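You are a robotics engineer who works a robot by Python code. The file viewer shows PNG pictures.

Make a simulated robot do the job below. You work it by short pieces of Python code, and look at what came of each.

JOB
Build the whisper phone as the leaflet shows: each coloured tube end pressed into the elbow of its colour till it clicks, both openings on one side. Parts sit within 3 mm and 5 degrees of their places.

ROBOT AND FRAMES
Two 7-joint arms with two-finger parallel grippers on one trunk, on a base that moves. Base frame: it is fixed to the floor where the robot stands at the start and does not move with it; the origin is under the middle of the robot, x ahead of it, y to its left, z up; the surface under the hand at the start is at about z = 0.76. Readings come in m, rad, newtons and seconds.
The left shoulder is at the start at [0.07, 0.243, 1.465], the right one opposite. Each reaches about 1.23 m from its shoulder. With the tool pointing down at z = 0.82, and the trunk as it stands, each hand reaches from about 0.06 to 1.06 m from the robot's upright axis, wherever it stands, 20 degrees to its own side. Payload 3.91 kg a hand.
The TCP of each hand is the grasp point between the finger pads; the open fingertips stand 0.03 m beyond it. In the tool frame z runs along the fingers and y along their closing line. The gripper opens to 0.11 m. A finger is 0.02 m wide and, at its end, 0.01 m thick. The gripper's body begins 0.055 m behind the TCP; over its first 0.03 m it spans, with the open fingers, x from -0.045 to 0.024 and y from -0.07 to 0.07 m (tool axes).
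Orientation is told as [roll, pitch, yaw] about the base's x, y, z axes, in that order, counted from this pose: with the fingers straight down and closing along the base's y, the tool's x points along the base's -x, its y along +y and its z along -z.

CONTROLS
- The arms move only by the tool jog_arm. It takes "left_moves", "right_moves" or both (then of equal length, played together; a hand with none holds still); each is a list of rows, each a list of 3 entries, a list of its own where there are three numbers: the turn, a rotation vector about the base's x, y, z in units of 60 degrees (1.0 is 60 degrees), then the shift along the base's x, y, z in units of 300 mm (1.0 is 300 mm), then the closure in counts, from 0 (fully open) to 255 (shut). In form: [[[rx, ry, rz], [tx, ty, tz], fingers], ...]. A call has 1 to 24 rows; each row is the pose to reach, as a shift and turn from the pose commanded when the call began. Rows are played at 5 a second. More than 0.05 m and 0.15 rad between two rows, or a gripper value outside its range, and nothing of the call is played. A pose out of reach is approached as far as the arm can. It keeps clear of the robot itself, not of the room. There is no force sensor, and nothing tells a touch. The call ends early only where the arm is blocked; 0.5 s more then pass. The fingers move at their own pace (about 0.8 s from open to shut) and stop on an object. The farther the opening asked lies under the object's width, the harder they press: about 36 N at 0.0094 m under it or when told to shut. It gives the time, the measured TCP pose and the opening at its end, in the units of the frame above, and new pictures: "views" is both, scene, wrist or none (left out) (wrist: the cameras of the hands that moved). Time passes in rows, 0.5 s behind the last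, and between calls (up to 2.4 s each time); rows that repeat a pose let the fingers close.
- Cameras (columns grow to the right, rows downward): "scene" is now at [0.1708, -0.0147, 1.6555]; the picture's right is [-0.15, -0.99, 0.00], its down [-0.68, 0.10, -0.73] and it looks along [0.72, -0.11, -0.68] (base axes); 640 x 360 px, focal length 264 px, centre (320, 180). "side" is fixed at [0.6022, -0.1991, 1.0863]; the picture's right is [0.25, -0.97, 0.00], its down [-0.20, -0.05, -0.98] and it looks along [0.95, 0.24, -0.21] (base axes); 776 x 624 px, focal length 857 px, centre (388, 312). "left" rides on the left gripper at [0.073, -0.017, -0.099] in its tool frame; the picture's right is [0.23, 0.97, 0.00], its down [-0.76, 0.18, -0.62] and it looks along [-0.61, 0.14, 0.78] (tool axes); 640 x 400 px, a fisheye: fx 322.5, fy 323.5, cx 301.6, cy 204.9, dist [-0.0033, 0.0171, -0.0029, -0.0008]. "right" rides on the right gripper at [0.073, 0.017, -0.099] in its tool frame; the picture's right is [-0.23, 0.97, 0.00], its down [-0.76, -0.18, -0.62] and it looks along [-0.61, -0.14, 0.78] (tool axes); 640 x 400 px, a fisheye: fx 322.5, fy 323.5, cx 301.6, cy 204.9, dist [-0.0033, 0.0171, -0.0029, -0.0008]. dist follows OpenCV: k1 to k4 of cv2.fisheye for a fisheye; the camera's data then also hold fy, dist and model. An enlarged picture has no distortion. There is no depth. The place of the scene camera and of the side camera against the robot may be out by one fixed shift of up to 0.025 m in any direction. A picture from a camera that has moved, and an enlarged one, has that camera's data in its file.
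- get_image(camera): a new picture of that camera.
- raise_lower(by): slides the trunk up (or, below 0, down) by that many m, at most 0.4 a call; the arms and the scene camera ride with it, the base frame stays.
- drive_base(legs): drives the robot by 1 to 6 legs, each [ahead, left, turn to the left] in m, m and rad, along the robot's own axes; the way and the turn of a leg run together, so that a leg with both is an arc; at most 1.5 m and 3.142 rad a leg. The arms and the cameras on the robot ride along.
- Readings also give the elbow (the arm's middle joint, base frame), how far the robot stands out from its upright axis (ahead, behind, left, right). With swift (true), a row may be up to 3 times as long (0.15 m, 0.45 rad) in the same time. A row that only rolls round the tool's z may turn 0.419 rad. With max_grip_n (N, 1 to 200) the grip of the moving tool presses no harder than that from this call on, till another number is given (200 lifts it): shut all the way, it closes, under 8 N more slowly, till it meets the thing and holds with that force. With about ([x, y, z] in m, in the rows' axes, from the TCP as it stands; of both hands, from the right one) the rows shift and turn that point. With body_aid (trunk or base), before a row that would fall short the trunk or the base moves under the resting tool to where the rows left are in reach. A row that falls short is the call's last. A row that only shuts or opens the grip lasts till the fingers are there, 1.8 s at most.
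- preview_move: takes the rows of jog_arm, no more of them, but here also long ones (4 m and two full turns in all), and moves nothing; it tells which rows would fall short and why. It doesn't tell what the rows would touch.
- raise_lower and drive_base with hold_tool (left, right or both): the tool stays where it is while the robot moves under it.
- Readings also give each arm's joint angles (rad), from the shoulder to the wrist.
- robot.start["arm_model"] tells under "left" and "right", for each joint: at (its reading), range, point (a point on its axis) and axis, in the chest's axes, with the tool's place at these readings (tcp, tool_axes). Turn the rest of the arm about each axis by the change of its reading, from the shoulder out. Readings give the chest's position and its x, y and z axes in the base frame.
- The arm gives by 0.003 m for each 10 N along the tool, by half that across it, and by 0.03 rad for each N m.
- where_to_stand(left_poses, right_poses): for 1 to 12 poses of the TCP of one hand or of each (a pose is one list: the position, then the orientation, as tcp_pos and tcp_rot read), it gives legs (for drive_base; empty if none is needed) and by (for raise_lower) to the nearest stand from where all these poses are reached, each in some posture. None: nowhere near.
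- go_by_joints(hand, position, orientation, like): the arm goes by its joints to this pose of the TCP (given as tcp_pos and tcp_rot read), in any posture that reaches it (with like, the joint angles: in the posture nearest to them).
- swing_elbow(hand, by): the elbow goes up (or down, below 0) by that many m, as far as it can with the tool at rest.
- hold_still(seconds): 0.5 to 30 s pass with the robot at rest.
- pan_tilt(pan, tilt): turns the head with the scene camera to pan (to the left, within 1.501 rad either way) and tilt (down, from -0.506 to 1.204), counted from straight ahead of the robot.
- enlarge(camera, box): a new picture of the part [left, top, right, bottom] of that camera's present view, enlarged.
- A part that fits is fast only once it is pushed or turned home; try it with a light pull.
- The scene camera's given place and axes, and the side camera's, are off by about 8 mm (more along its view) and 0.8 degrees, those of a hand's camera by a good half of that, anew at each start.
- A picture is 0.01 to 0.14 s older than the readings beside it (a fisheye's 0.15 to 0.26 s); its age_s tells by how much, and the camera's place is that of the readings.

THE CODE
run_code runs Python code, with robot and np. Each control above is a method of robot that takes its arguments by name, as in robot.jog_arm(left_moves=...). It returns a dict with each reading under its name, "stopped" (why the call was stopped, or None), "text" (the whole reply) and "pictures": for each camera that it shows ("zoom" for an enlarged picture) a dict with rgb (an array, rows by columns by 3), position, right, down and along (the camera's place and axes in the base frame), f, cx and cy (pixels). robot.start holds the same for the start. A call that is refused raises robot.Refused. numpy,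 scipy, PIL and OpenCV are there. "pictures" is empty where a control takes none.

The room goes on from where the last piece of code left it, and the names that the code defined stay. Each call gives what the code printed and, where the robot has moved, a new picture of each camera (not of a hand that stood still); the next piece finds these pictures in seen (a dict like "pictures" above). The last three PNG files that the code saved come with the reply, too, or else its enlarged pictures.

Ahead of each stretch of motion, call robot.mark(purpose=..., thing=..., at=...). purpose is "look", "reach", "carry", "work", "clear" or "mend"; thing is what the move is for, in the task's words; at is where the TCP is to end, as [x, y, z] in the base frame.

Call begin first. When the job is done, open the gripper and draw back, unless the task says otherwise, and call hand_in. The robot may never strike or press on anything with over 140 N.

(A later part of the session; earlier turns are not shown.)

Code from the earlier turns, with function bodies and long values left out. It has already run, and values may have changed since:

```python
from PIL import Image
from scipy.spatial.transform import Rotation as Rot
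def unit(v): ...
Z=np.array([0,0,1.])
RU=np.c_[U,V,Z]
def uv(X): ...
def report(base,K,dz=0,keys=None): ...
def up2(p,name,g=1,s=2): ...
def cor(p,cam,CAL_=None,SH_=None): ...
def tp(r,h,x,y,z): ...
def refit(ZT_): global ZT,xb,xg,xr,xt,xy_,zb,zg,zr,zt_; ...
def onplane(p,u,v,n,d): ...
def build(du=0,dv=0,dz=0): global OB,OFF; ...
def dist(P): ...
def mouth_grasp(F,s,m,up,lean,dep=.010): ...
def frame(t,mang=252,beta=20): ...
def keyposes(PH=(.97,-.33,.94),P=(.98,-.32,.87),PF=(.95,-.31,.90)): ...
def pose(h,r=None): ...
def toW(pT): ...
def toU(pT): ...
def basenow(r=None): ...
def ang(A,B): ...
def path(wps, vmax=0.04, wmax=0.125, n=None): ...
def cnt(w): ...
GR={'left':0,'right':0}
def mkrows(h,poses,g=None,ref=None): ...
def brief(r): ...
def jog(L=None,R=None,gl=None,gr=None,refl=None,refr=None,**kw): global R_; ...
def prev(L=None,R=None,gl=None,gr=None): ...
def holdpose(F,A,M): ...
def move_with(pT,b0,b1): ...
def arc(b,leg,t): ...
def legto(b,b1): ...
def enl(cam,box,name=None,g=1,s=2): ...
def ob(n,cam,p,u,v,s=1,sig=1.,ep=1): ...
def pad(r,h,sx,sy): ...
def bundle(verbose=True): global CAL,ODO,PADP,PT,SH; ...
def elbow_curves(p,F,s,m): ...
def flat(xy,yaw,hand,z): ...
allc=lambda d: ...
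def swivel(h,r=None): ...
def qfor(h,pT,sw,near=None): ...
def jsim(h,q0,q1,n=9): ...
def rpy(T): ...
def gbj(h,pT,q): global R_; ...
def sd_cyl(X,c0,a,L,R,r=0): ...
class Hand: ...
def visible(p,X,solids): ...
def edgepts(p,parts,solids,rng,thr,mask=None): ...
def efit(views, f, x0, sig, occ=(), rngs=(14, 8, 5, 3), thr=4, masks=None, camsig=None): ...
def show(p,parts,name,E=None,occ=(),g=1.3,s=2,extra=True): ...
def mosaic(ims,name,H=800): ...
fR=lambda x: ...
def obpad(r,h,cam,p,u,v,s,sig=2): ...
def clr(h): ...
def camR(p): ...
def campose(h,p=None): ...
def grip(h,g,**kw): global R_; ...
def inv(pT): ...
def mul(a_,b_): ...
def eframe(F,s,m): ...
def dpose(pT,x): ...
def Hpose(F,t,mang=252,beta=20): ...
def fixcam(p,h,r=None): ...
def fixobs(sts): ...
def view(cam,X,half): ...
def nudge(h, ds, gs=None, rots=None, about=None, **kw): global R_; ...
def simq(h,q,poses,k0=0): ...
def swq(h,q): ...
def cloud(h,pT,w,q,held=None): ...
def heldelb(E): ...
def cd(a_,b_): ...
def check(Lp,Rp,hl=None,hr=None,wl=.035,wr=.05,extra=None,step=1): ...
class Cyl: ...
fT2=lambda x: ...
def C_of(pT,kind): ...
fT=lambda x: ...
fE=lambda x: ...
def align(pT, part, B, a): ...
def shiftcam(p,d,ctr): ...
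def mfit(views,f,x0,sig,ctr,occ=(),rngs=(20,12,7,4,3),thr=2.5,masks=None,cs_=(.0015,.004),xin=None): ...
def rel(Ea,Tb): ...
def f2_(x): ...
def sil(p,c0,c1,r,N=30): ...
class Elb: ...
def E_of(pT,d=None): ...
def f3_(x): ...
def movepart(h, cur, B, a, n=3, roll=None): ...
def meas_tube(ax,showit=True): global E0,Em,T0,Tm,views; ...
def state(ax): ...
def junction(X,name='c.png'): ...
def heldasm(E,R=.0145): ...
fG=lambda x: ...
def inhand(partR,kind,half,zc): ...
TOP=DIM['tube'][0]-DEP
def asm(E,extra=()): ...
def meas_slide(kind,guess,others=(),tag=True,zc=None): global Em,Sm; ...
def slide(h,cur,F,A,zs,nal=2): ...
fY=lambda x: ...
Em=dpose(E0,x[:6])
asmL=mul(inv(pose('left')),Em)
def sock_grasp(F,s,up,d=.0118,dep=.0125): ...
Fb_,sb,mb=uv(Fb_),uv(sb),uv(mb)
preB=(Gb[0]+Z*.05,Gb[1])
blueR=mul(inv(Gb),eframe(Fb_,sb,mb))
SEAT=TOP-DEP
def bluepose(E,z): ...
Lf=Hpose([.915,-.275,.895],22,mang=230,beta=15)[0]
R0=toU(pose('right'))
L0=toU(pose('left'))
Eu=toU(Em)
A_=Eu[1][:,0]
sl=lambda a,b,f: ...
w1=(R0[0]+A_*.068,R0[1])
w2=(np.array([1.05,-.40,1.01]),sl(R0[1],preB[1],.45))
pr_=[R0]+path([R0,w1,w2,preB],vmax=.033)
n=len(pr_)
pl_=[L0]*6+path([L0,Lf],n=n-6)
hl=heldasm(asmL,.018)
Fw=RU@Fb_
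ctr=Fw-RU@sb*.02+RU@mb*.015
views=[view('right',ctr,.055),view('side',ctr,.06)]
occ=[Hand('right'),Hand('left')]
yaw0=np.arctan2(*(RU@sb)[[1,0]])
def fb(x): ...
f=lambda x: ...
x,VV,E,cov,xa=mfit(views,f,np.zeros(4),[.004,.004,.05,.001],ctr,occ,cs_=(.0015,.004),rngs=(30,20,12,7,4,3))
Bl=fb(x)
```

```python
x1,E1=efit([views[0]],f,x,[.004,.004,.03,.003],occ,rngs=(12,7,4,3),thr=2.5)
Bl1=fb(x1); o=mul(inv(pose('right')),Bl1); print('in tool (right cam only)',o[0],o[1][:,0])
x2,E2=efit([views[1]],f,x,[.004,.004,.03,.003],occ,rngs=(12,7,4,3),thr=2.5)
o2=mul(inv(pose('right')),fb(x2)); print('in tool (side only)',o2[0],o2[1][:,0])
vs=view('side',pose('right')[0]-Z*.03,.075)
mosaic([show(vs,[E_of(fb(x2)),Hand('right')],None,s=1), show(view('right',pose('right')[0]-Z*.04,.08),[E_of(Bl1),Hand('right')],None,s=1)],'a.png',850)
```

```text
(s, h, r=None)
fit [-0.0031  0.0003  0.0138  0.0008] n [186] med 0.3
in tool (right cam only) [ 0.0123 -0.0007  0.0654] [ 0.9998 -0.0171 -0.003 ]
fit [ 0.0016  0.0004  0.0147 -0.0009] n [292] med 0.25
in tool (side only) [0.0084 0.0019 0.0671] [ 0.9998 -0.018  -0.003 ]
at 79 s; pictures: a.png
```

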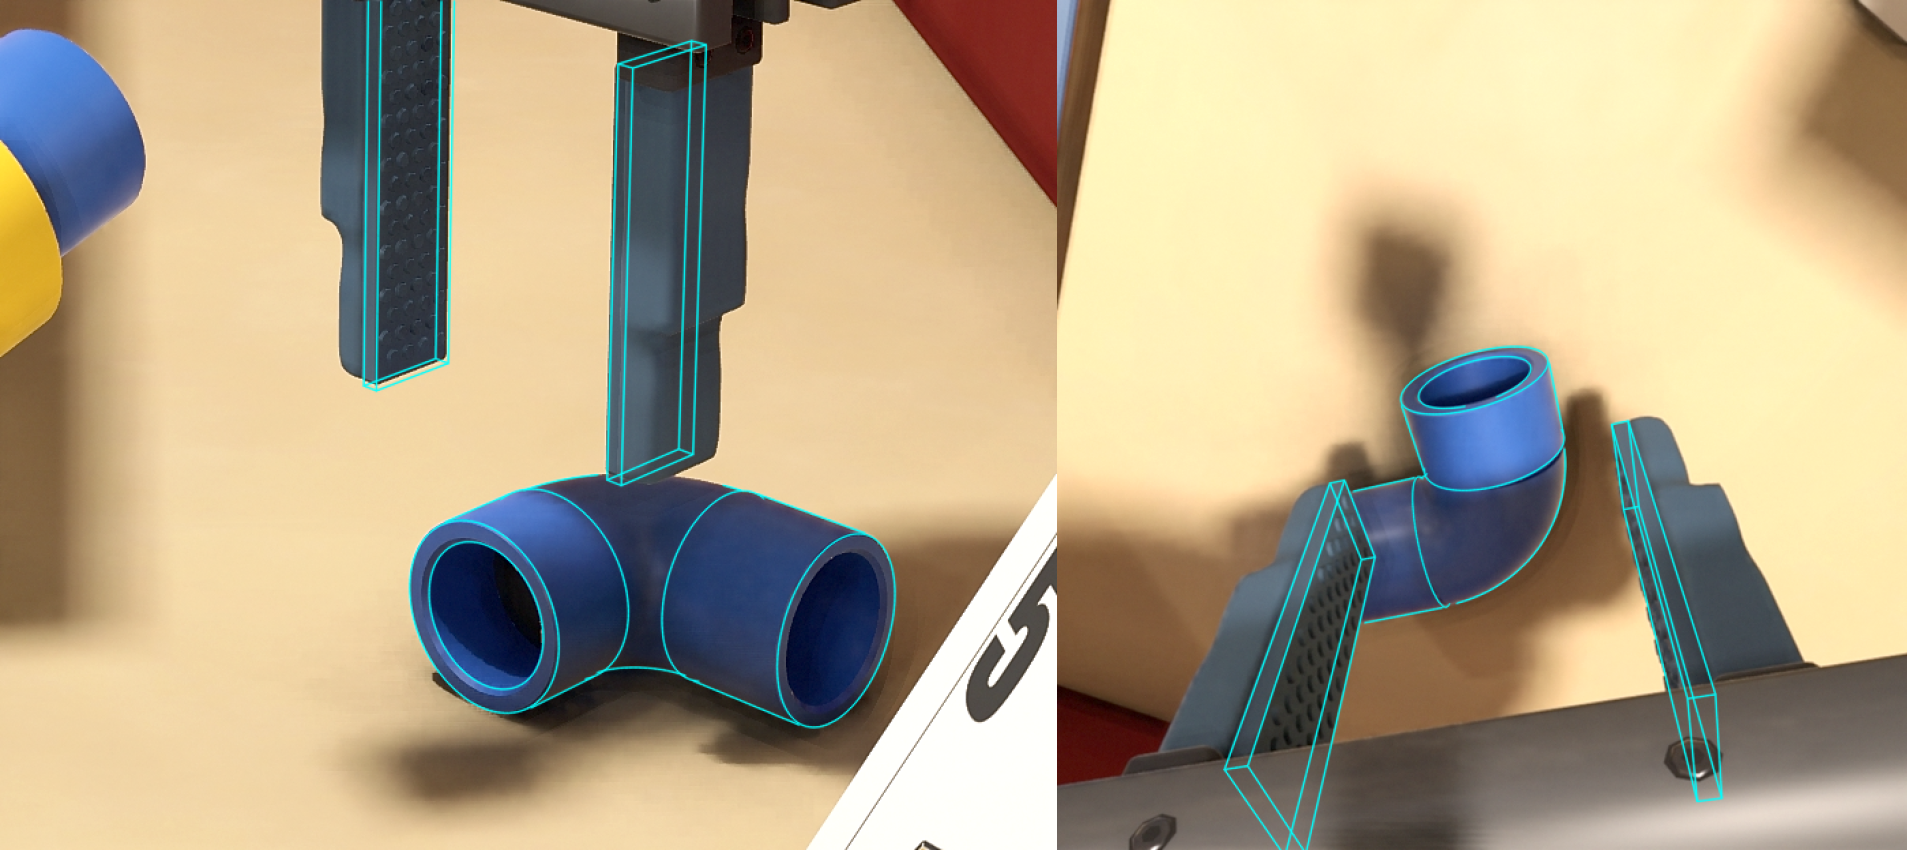

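```python
p,T=pose('right'); o_=np.array([.0119,-.0004,.0660])
dyaw=np.arctan2(*(Bl1[1][:,0])[[1,0]])-np.arctan2(*(T[:,0])[[1,0]]); Rz=Rot.from_rotvec([0,0,dyaw]).as_matrix()
tgt=p+T@o_-Rz@T@np.array([.0112,0,.0175]); d=tgt-p; print(d,np.degrees(dyaw))
robot.mark(purpose='reach',thing='blue elbow',at=[float(x) for x in tgt])
fr=[.3,.65,.9,1,1]; lat=np.array([d[0],d[1],0])
ds=[lat+Z*d[2]*f_ for f_ in fr]; g0=GR['right']
r=nudge('right',ds,gs=[g0]*4+[255],rots=[np.array([0,0,dyaw])]*5)
T0=mul(pose('right'),(np.array([.0112,0,.0175]),blueR[1])); vr=view('right',T0[0]-T0[1][:,0]*.015+T0[1][:,1]*.01,.05); occ=[Hand('right')]
vs=view('side',T0[0]-T0[1][:,0]*.015+T0[1][:,1]*.01,.06)
f=lambda x:[E_of(dpose(T0,x))]
x,VV,E,cov,xa=mfit([vr,vs],f,np.zeros(6),[.002]*3+[.02]*3,T0[0],occ,cs_=(.0015,.004))
x1,E1=efit([vr],f,x,[.002]*3+[.003]*3,occ,rngs=(12,7,4,3),thr=2.5)
print(mul(inv(pose('right')),dpose(T0,x))); print(mul(inv(pose('right')),dpose(T0,x1)))
mosaic([show(VV[i],f(x),None,E[i],occ) for i in(0,1)],'a.png',800)
```

```text
[-0.0006  0.0001 -0.0485] 0.9783368210611585
moved mm [  1.1879  -0.1974 -48.8   ] asked [ -0.5303   0.2683 -48.5019]
t 81.3 stopped None
left uvz [ 0.9165 -0.2543  0.8967] rot [-1.288, -0.37, -0.552] w 0.0343 q [0.243, 0.218, -1.239, 1.778, 0.77, -0.38, 0.691] elb [1.2692 0.3335 0.9463]
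right uvz [ 1.159  -0.4257  0.7951] rot [0.005, 0.001, -0.556] w 0.035 q [1.168, 0.759, -1.934, 1.597, 1.19, -0.956, 0.988] elb [ 0.7516 -0.4548  1.2876]
n [97, 248] med px [0.29, 0.34]
cams [[1.1, -0.2, -0.0, 0.1, 0.2, -0.4], [-1.4, 0.1, -0.1, -0.3, -0.7, -0.0]]
fit [-0.0005  0.0006  0.0014  0.0042  0.0344  0.0031] n [117] med 0.4
(array([0.0108, 0.0005, 0.0172]), array([[ 0.9999, -0.0108, -0.013 ],
       [-0.0107, -0.9999,  0.0034],
       [-0.0131, -0.0033, -0.9999]]))
(array([0.0119, 0.0002, 0.0161]), array([[ 0.9995, -0.0032, -0.0314],
       [-0.0027, -0.9999,  0.0147],
       [-0.0314, -0.0146, -0.9994]]))
at 81 s; pictures: scene, right, side, a.png
```

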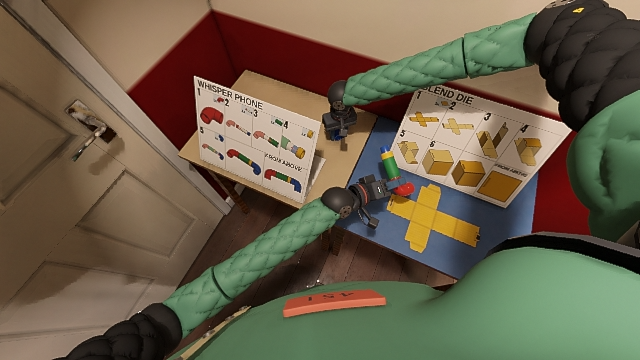

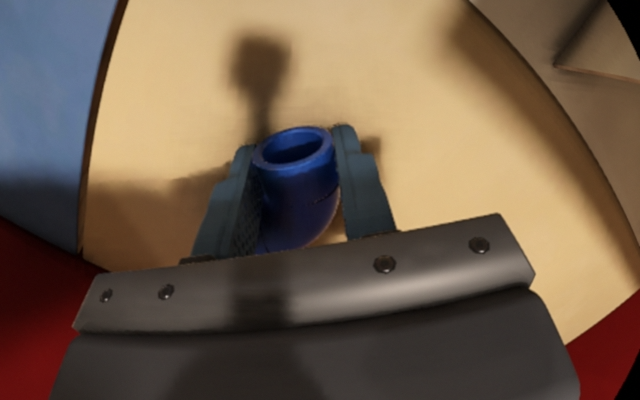

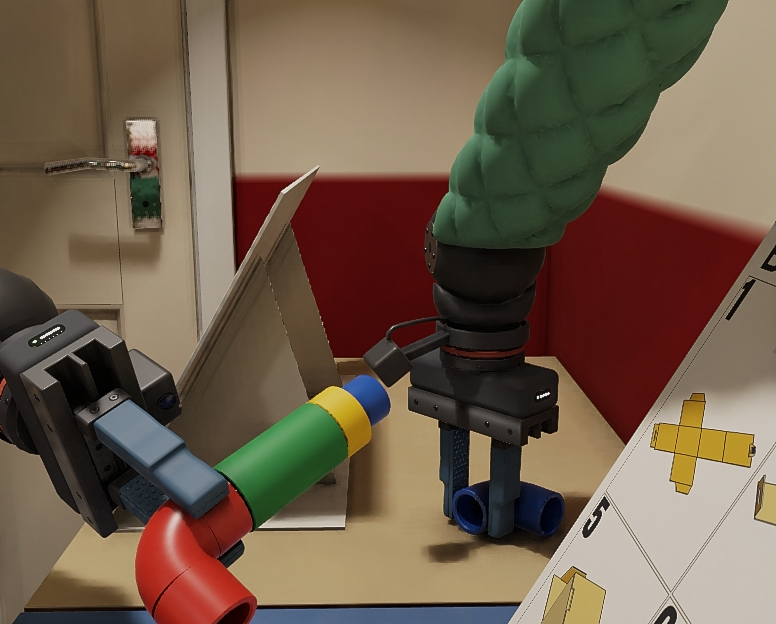

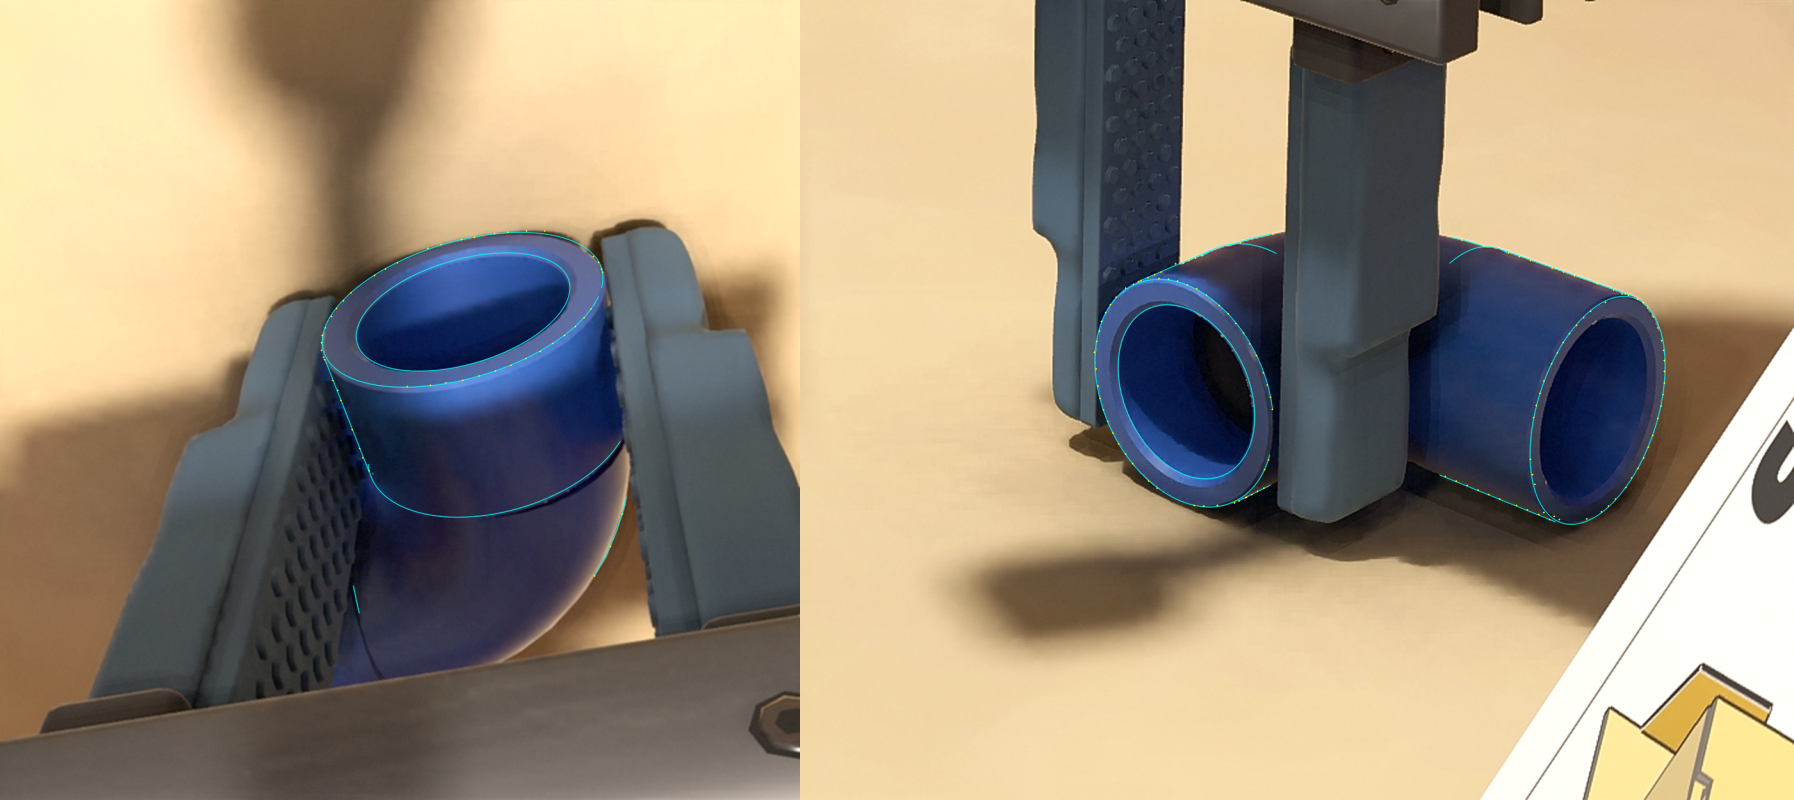

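```python
blueR=mul(inv(pose('right')),dpose(T0,x)); blueR=(np.array([.0114,.0003,.0168]),blueR[1])
EX=[('green',0.),('yellow',.0628)]
E0=mul(pose('left'),asmL); A=E0[1][:,0]; ctr=E0[0]+A*.03
views=[view('side',ctr,.095),view('scene',ctr,.09),view('left',E0[0]-A*.02,.06)]; occ=[Hand('left'),Hand('right')]
f=lambda x:asm(dpose(E0,x),EX)
x,VV,E,cov,xa=mfit(views,f,np.zeros(6),[.002]*3+[.015]*3,ctr,occ,cs_=(.002,.004),rngs=(30,20,12,7,4,3)); Em=dpose(E0,x); print(x,np.sqrt(np.diag(cov)))
mosaic([show(VV[i],f(x),None,E[i],occ) for i in(0,1)],'a.png',800); show(VV[2],f(x),'b.png',E[2],occ,s=1)
Eu=toU(Em); print(Eu)
R0=toU(pose('right')); Bs=bluepose(Eu,TOP+.012); A_=Eu[1][:,0]
sl=lambda a,b,f:(Rot.from_rotvec(Rot.from_matrix(b@a.T).as_rotvec()*f).as_matrix()@a)
w1=(R0[0]+np.array([-.008,.003,.035]),sl(R0[1],Bs[1],.06)); w2=(Bs[0]+A_*.03,sl(R0[1],Bs[1],.95))
pr_=path([R0,w1,w2,Bs],vmax=.033); print(len(pr_),Bs)
check(None,pr_,hl=heldasm(asmL,.018),hr=heldelb(blueR),wl=.035,wr=.035)
prev(R=[toW(x) for x in pr_])
```

```text
n [385, 553, 174] med px [0.47, 0.42, 0.42]
cams [[-3.1, -0.4, -0.4, -1.4, -3.1, 0.2], [-0.4, -0.5, 1.8, -0.1, 0.8, 0.4], [1.2, 1.4, -0.8, -0.1, 0.9, -0.1]]
[ 0.0023 -0.0005 -0.0006  0.0228  0.0235 -0.0059] [0.001  0.001  0.001  0.0043 0.0031 0.0034]
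(array([ 0.9155, -0.2777,  0.895 ]), array([[ 0.6541, -0.5344,  0.5353],
       [-0.684 , -0.7201,  0.1168],
       [ 0.3231, -0.4425, -0.8365]]))
10 (array([ 0.9875, -0.365 ,  0.9491]), array([[-0.6413,  0.5396,  0.5455],
       [ 0.6931,  0.7123,  0.1102],
       [-0.3292,  0.4488, -0.8308]]))
0 [ 0.917 -0.254  0.897] [ 1.156 -0.425  0.81 ] LR 101 Lroom 85 Rroom 13 sw 27 106 mg 0.61 0.64 q6L -0.37 
1 [ 0.917 -0.254  0.897] [ 1.147 -0.421  0.84 ] LR 87 Lroom 85 Rroom 42 sw 27 106 mg 0.61 0.65 q6L -0.37 
2 [ 0.917 -0.254  0.897] [ 1.131 -0.418  0.867] LR 71 Lroom 85 Rroom 58 sw 27 105 mg 0.61 0.66 q6L -0.37 
3 [ 0.917 -0.254  0.897] [ 1.111 -0.414  0.891] LR 57 Lroom 85 Rroom 61 sw 27 105 mg 0.61 0.67 q6L -0.37 
4 [ 0.917 -0.254  0.897] [ 1.09  -0.41   0.913] LR 51 Lroom 85 Rroom 69 sw 27 105 mg 0.61 0.61 q6L -0.37 
5 [ 0.917 -0.254  0.897] [ 1.066 -0.405  0.933] LR 54 Lroom 85 Rroom 69 sw 27 106 mg 0.61 0.55 q6L -0.37 
6 [ 0.917 -0.254  0.897] [ 1.04  -0.398  0.949] LR 57 Lroom 85 Rroom 61 sw 27 107 mg 0.61 0.50 q6L -0.37 
7 [ 0.917 -0.254  0.897] [ 1.012 -0.388  0.958] LR 32 Lroom 85 Rroom 56 sw 27 109 mg 0.61 0.45 q6L -0.37 
8 [ 0.917 -0.254  0.897] [ 0.994 -0.373  0.954] LR 8 Lroom 85 Rroom 56 sw 27 111 mg 0.61 0.43 q6L -0.37 
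9 [ 0.917 -0.254  0.897] [ 0.987 -0.365  0.949] LR -3 Lroom 85 Rroom 57 sw 27 111 mg 0.61 0.42 q6L -0.37 
every row is in reach
at 81 s; pictures: scene, side, b.png
```

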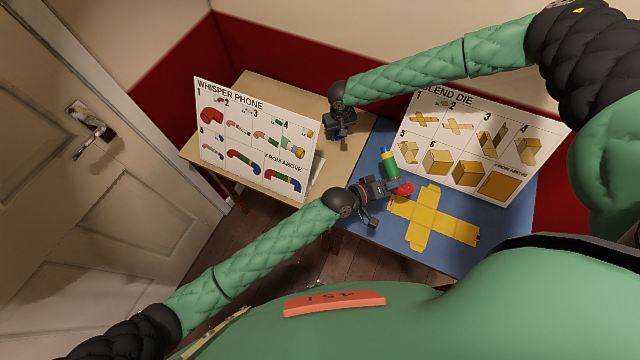

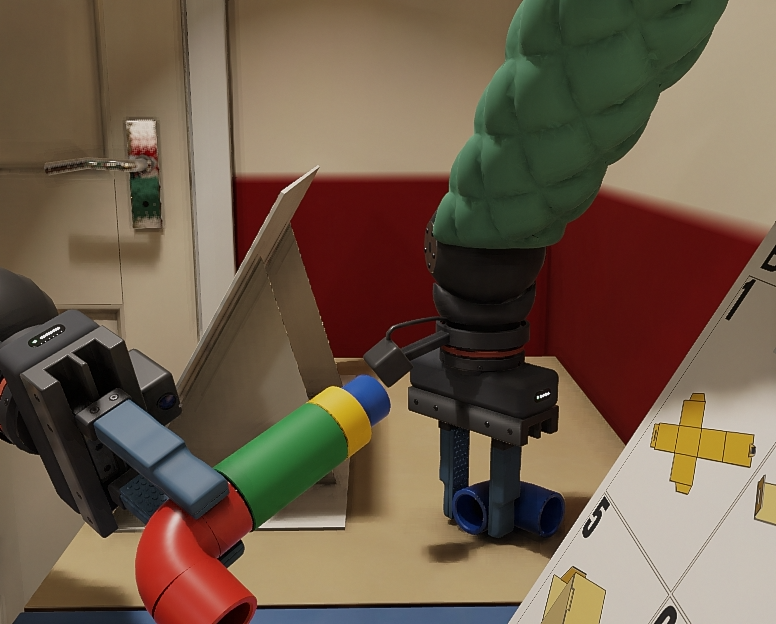

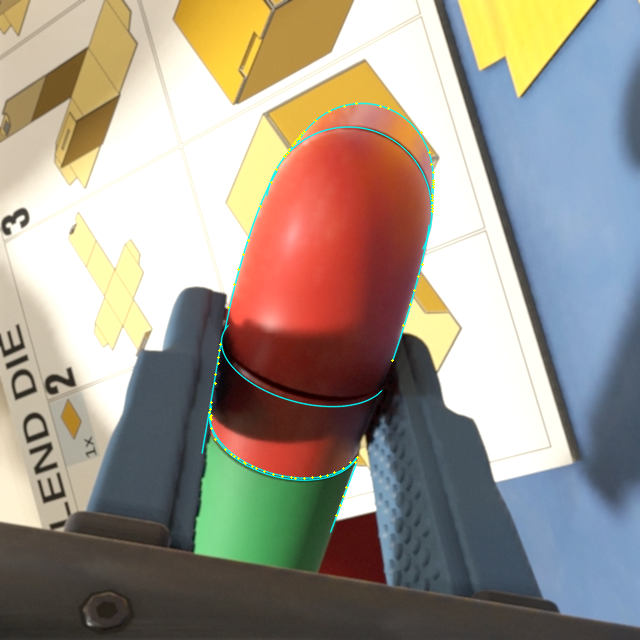

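```python
mosaic([show(VV[i],f(x),None,E[i],occ) for i in(0,1)],'a.png',700)
check(None,[Bs,bluepose(Eu,TOP),bluepose(Eu,SEAT-.008)],wl=.035,wr=.035)
# tube alone
ctr2=Em[0]+Em[1][:,0]*.09
p=view('side',ctr2,.035); show(p,f(x),'c.png',s=1)
```

```text
0 [ 0.917 -0.254  0.897] [ 0.987 -0.365  0.949] LR 82 Lroom 92 Rroom 71 sw 27 112 mg 0.61 0.42 q6L -0.37 
1 [ 0.917 -0.254  0.897] [ 0.98  -0.357  0.945] LR 73 Lroom 92 Rroom 76 sw 27 113 mg 0.61 0.40 q6L -0.37 
2 [ 0.917 -0.254  0.897] [ 0.962 -0.338  0.936] LR 52 Lroom 92 Rroom 88 sw 27 114 mg 0.61 0.38 q6L -0.37
at 81 s; pictures: c.png
```

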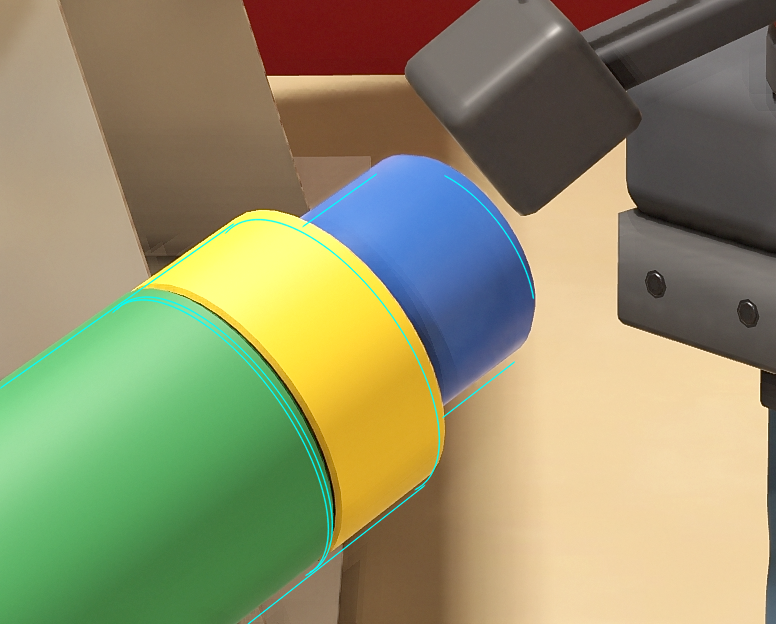

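```python
robot.mark(purpose='carry',thing='blue elbow',at=[float(x) for x in toW(Bs)[0]])
r=jog(R=[toW(x) for x in pr_]); clr('right')
```

```text
right err mm [-0.4183  2.1486  1.241 ] deg [ 0.08 -0.05 -0.57]
t 83.8 stopped None
left uvz [ 0.9169 -0.2545  0.8966] rot [-1.286, -0.37, -0.552] w 0.0343 q [0.25, 0.222, -1.244, 1.772, 0.784, -0.368, 0.688] elb [1.2755 0.3343 0.9495]
right uvz [ 0.9871 -0.3628  0.9503] rot [0.497, -0.335, -0.587] w 0.035 q [1.105, 1.342, -1.854, 2.124, 1.115, -0.44, 0.799] elb [ 0.4657 -0.3952  1.3851]
right clear arm 0.127 hand 0.074 swivel 110 chest z 1.4674
at 84 s; pictures: scene, right, side
```

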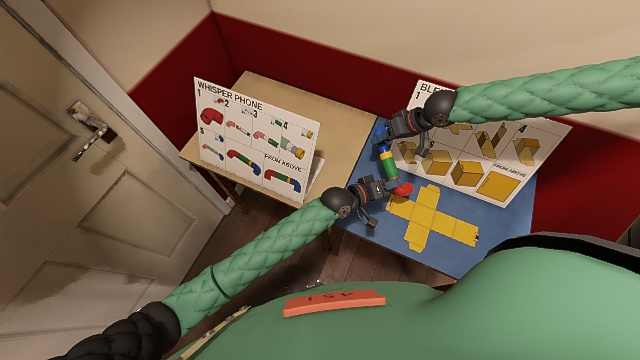

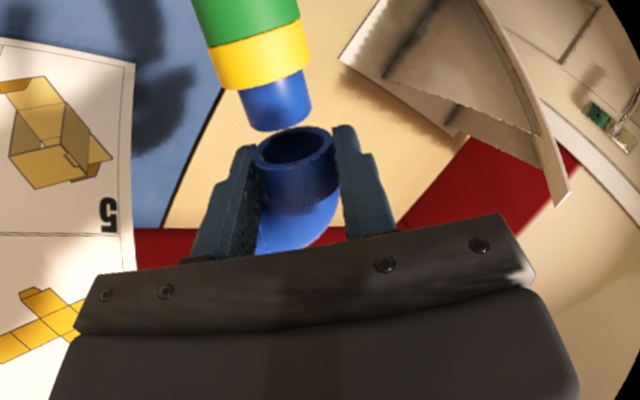

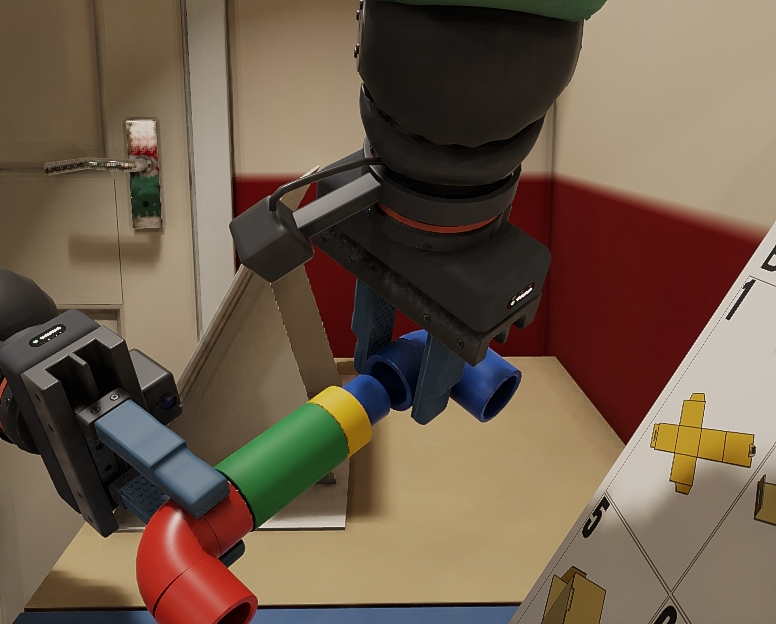

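```python
def asm2(E,y):
    A,M,N=E[1].T
    return asm(E)+[Cyl(E[0]+M*y[0]+N*y[1]+A*y[4],unit(A+M*y[6]+N*y[7]),'green'),Cyl(E[0]+A*(.0628+y[5])+M*y[2]+N*y[3],A,'yellow')]
def relb(Ea,Eb):
    d=Ea[1].T@(Eb[0]-Ea[0]); want=eframe(Ea[0],-Ea[1][:,0],Ea[1][:,1])[1]; w=Ea[1].T@Rot.from_matrix(Eb[1]@want.T).as_rotvec()
    print('depth mm %.2f  lateral (m,n) mm'%((TOP-d[0])*1e3),(d[1:]*1e3).round(2),' turn deg (roll,about m,about n)',np.degrees(w).round(2)); return d,w
def meas_blue(Eg,Bg,lcam=True,rcam=True,pics=True):
    global Em,Bm,Ym,cov,VV,E,fx_
    A=Eg[1][:,0]; ctr=Eg[0]+A*.05+Eg[1][:,1]*.012
    views=[view('side',ctr,.115),view('side',Bg[0]+A*.005+Eg[1][:,1]*.015,.055),view('scene',ctr,.115)]
    if rcam: views+=[view('right',Bg[0]-A*.012,.06)]
    if lcam: views+=[view('left',Eg[0]-A*.02,.06)]
    occ=[Hand('left'),Hand('right')]
    f=lambda x:asm2(dpose(Eg,x[:6]),x[12:])+[E_of(dpose(Bg,x[6:12]))]
    x,VV,E,cov,xa=mfit(views,f,np.zeros(20),[.002]*3+[.015]*3+[.003]*3+[.02]*3+[.0007]*4+[.0004]*2+[.006]*2,ctr,occ,cs_=(.002,.004),rngs=(30,20,12,7,4,3))
    Em,Bm,Ym=dpose(Eg,x[:6]),dpose(Bg,x[6:12]),x[12:]; print('sleeves',(Ym*1e3).round(2)); relb(Em,Bm); fx_=f(x)
    if pics:
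        Image.fromarray(show(VV[0],fx_,None,E[0],occ,s=2)).save('a.png'); Image.fromarray(show(VV[1],fx_,None,E[1],occ,s=2)).save('b.png'); Image.fromarray(show(VV[3 if rcam else 2],fx_,None,E[3 if rcam else 2],occ,s=2)).save('c.png')
meas_blue(Em,mul(pose('right'),blueR))
print('red in left',mul(inv(pose('left')),Em)); print('blue in right',mul(inv(pose('right')),Bm)); print(np.degrees(np.sqrt(np.diag(cov))[[3,4,5,9,10,11]]))
```

```text
n [671, 442, 728, 245, 182] med px [0.33, 0.38, 0.41, 0.55, 0.45]
cams [[-2.9, 0.0, -0.4, 0.8, -1.8, 0.4], [-1.7, 0.3, -0.7, -0.9, -1.2, -1.7], [-0.6, -0.3, 1.7, -0.3, 0.0, 1.0], [2.9, -1.7, 0.1, 0.1, 1.3, 1.6], [1.4, 1.6, -0.4, -0.4, 1.4, -1.4]]
sleeves [ 0.39 -0.29  0.58 -0.08  0.2  -0.19 -1.13  6.01]
depth mm -10.90  lateral (m,n) mm [-0.09 -0.44]  turn deg (roll,about m,about n) [0.02 0.25 1.02]
red in left (array([-0.0144,  0.0022,  0.0178]), array([[-0.9991,  0.0229,  0.0368],
       [ 0.0407,  0.2008,  0.9788],
       [ 0.0151,  0.9794, -0.2015]]))
blue in right (array([ 0.0109, -0.0006,  0.018 ]), array([[ 0.9998, -0.0047, -0.0172],
       [-0.0047, -1.    , -0.002 ],
       [-0.0172,  0.0021, -0.9998]]))
[0.2405 0.1653 0.1619 0.2131 0.2944 0.2245]
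at 84 s; pictures: a.png, b.png, c.png
```

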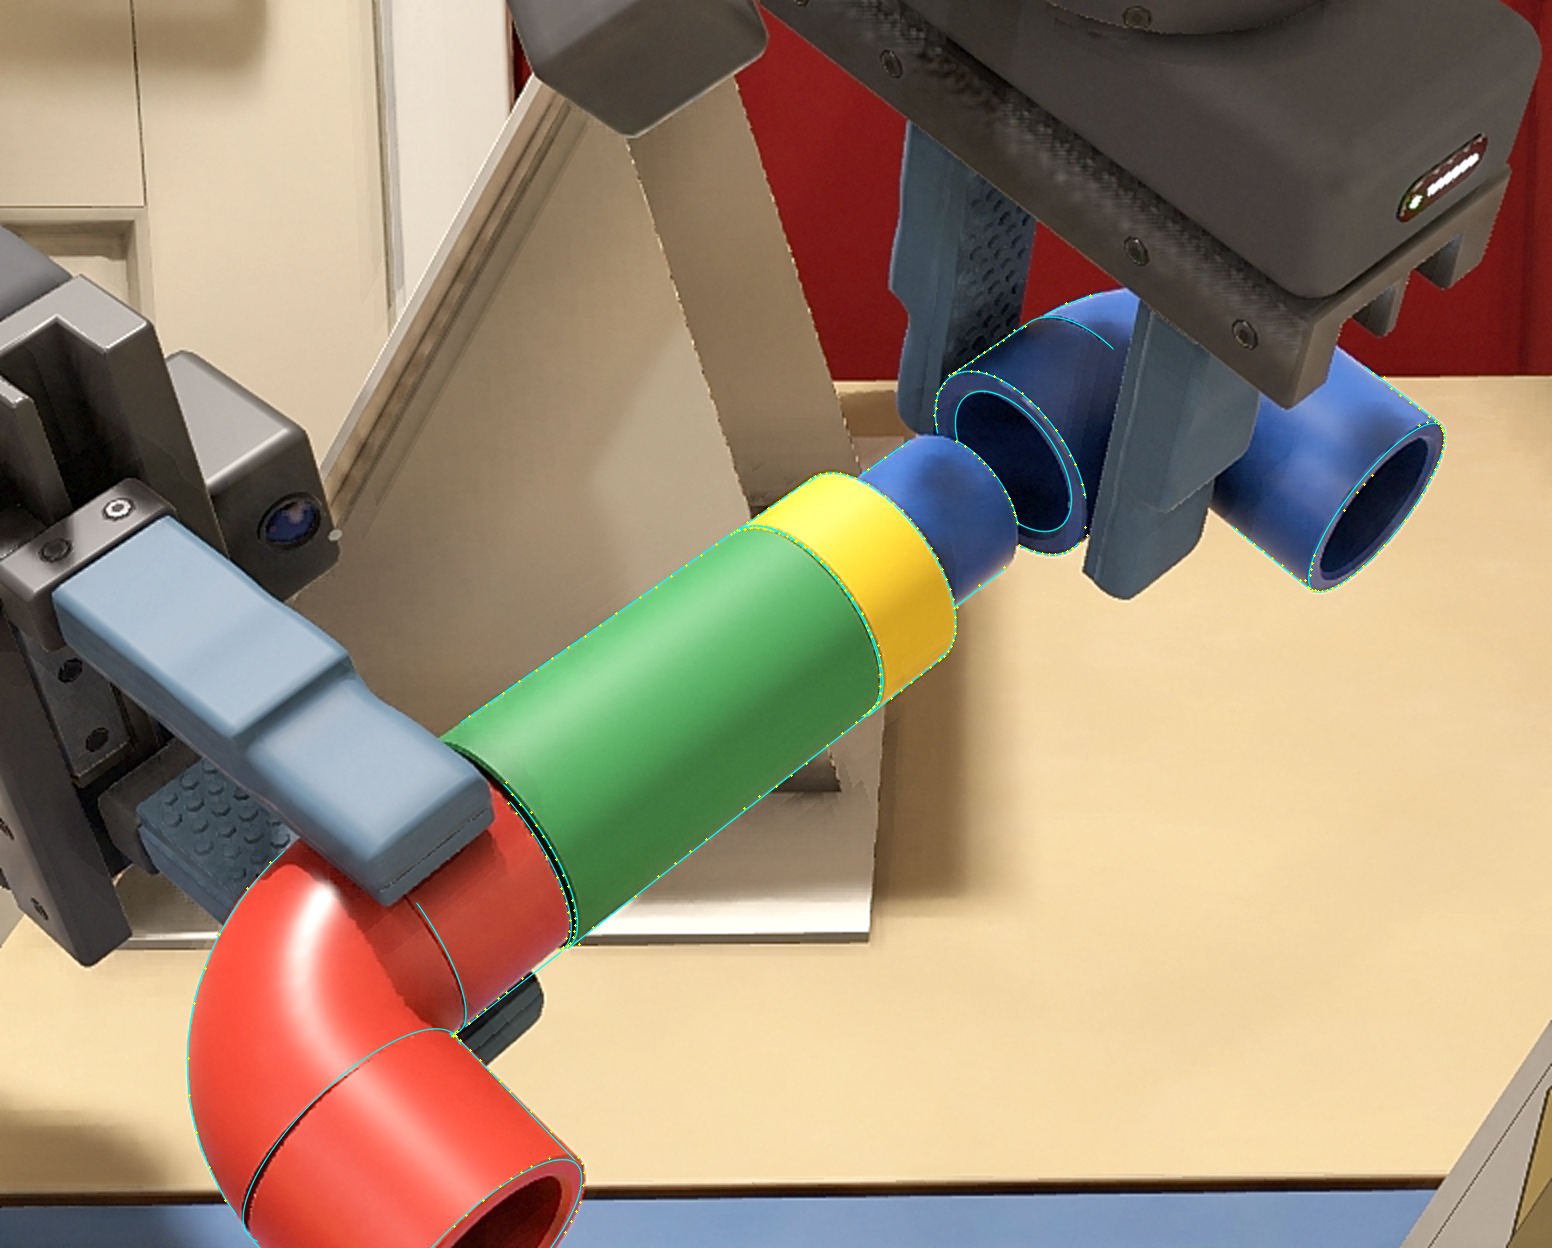

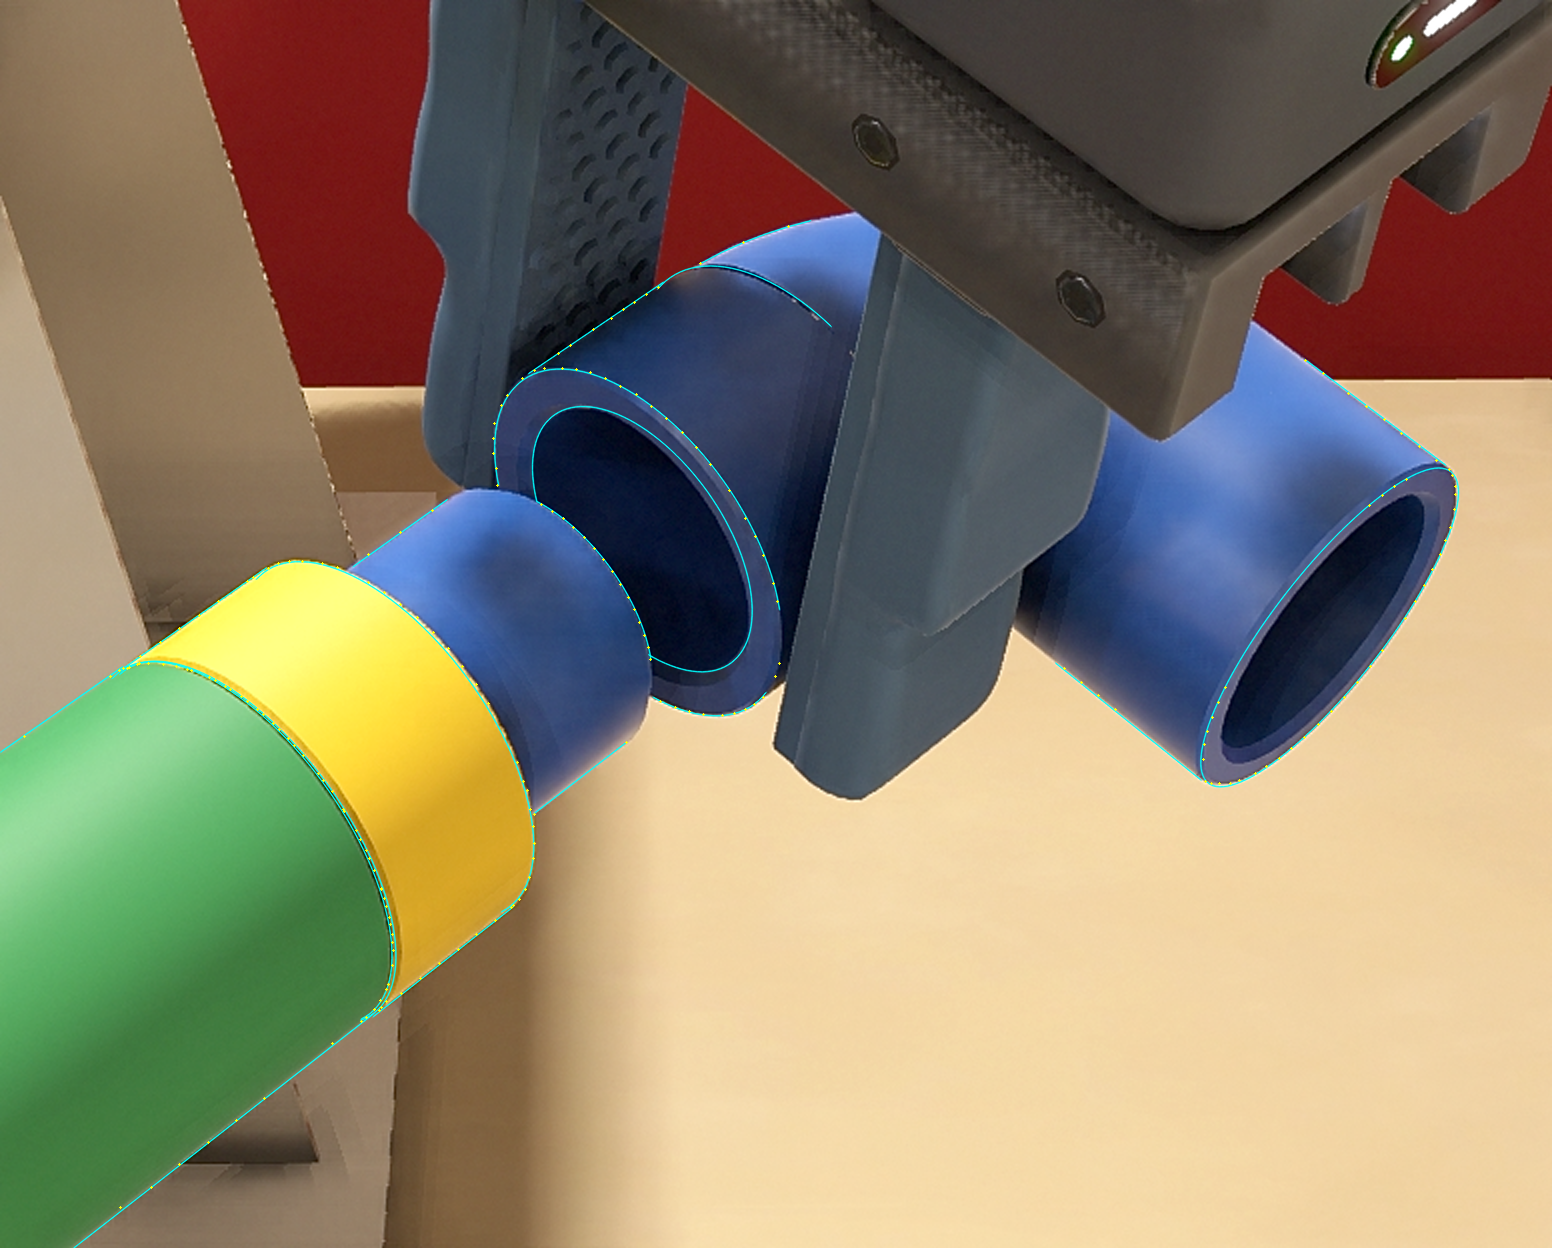

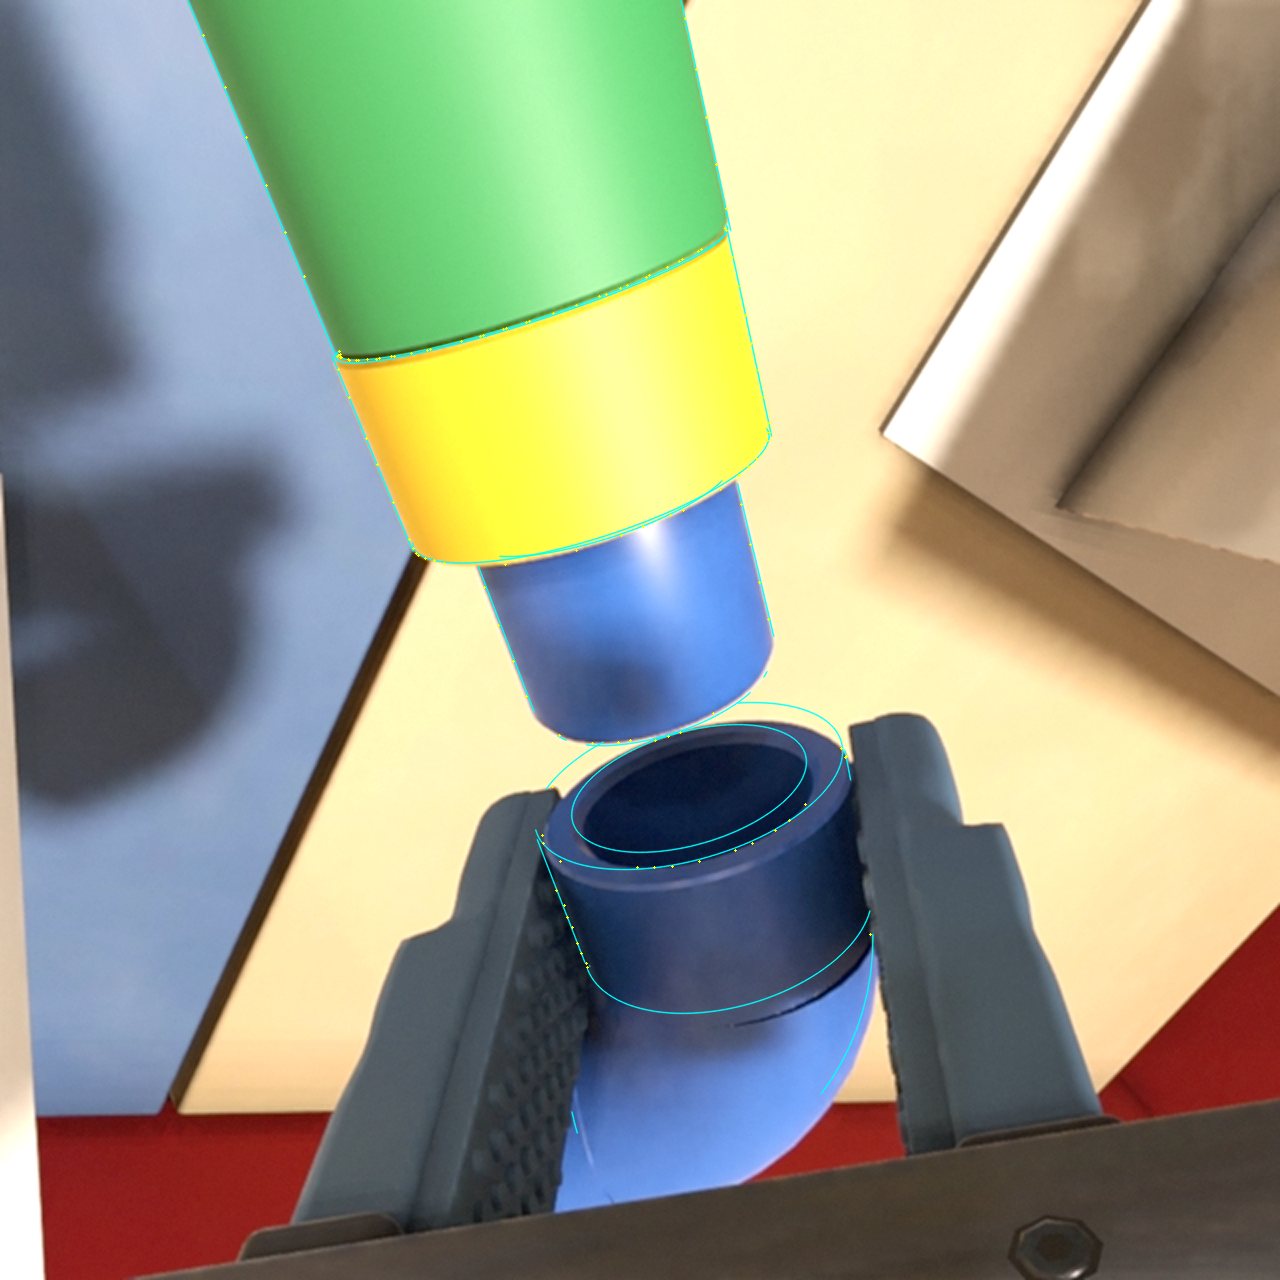

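```python
def meas_blue(Eg,Bg,lcam=True,rcam=True,pics=True,views=None,xin=None,rngs=(30,20,12,7,4,3)):
    global Em,Bm,Ym,cov,VV,E,fx_,VIEWS,XA,CTR
    A=Eg[1][:,0]; ctr=Eg[0]+A*.05+Eg[1][:,1]*.012
    if views is None:
        views=[view('side',ctr,.115),view('side',Bg[0]+A*.005+Eg[1][:,1]*.015,.055),view('scene',ctr,.115)]
        if rcam: views+=[view('right',Bg[0]-A*.012,.06)]
        if lcam: views+=[view('left',Eg[0]-A*.02,.06)]
    occ=[Hand('left'),Hand('right')]; VIEWS=views; CTR=ctr
    f=lambda x:asm2(dpose(Eg,x[:6]),x[12:])+[E_of(dpose(Bg,x[6:12]))]
    x,VV,E,cov,XA=mfit(views,f,np.zeros(20),[.002]*3+[.015]*3+[.003]*3+[.02]*3+[.0007]*4+[.0004]*2+[.006]*2,ctr,occ,cs_=(.002,.004),rngs=rngs,xin=xin)
    Em,Bm,Ym=dpose(Eg,x[:6]),dpose(Bg,x[6:12]),x[12:]; print('sleeves',(Ym*1e3).round(2)); relb(Em,Bm); fx_=f(x)
    if pics:
        Image.fromarray(show(VV[0],fx_,None,E[0],occ,s=2)).save('a.png'); Image.fromarray(show(VV[2],fx_,None,E[2],occ,s=2)).save('b.png'); Image.fromarray(show(VV[3 if rcam else 2],fx_,None,E[3 if rcam else 2],occ,s=2)).save('c.png')
Eg=Em; Bg=(Bm[0]+np.array([.0029,-.0017,0]),Bm[1])
xin=np.r_[np.zeros(12),Ym,np.array([[-2.9,0,-.4,.8,-1.8,.4],[-1.7,.3,-.7,-.9,-1.2,-1.7],[-.6,-.3,1.7,-.3,0,1],[2.9,-1.7,.1,.1,1.3,1.6],[1.4,1.6,-.4,-.4,1.4,-1.4]]).ravel()*1e-3]
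meas_blue(Eg,Bg,xin=xin,rngs=(14,10,7,4,3))
print('red in left',mul(inv(pose('left')),Em)); print('blue in right',mul(inv(pose('right')),Bm))
```

```text
n [652, 438, 709, 238, 197] med px [0.36, 0.43, 0.4, 0.49, 0.39]
cams [[-2.5, -0.0, -0.5, 1.1, -2.2, -0.5], [-1.6, 0.2, -0.7, -0.4, -0.9, -1.4], [-0.2, -0.4, 1.6, 0.0, 0.8, 1.3], [3.2, -1.8, 0.0, -0.2, 0.9, 1.8], [1.7, 1.4, -0.4, -0.3, 1.5, -1.2]]
sleeves [ 0.38 -0.3   0.57  0.    0.11 -0.12 -0.16  5.16]
depth mm -11.08  lateral (m,n) mm [-0.14 -0.27]  turn deg (roll,about m,about n) [-0.04  0.36  1.14]
red in left (array([-0.0147,  0.0023,  0.0177]), array([[-0.999 ,  0.0227,  0.0377],
       [ 0.0415,  0.2006,  0.9788],
       [ 0.0146,  0.9794, -0.2014]]))
blue in right (array([ 0.0104, -0.0005,  0.0184]), array([[ 0.9999, -0.003 , -0.0162],
       [-0.003 , -1.    , -0.0009],
       [-0.0162,  0.0009, -0.9999]]))
at 84 s; pictures: a.png, b.png, c.png
```

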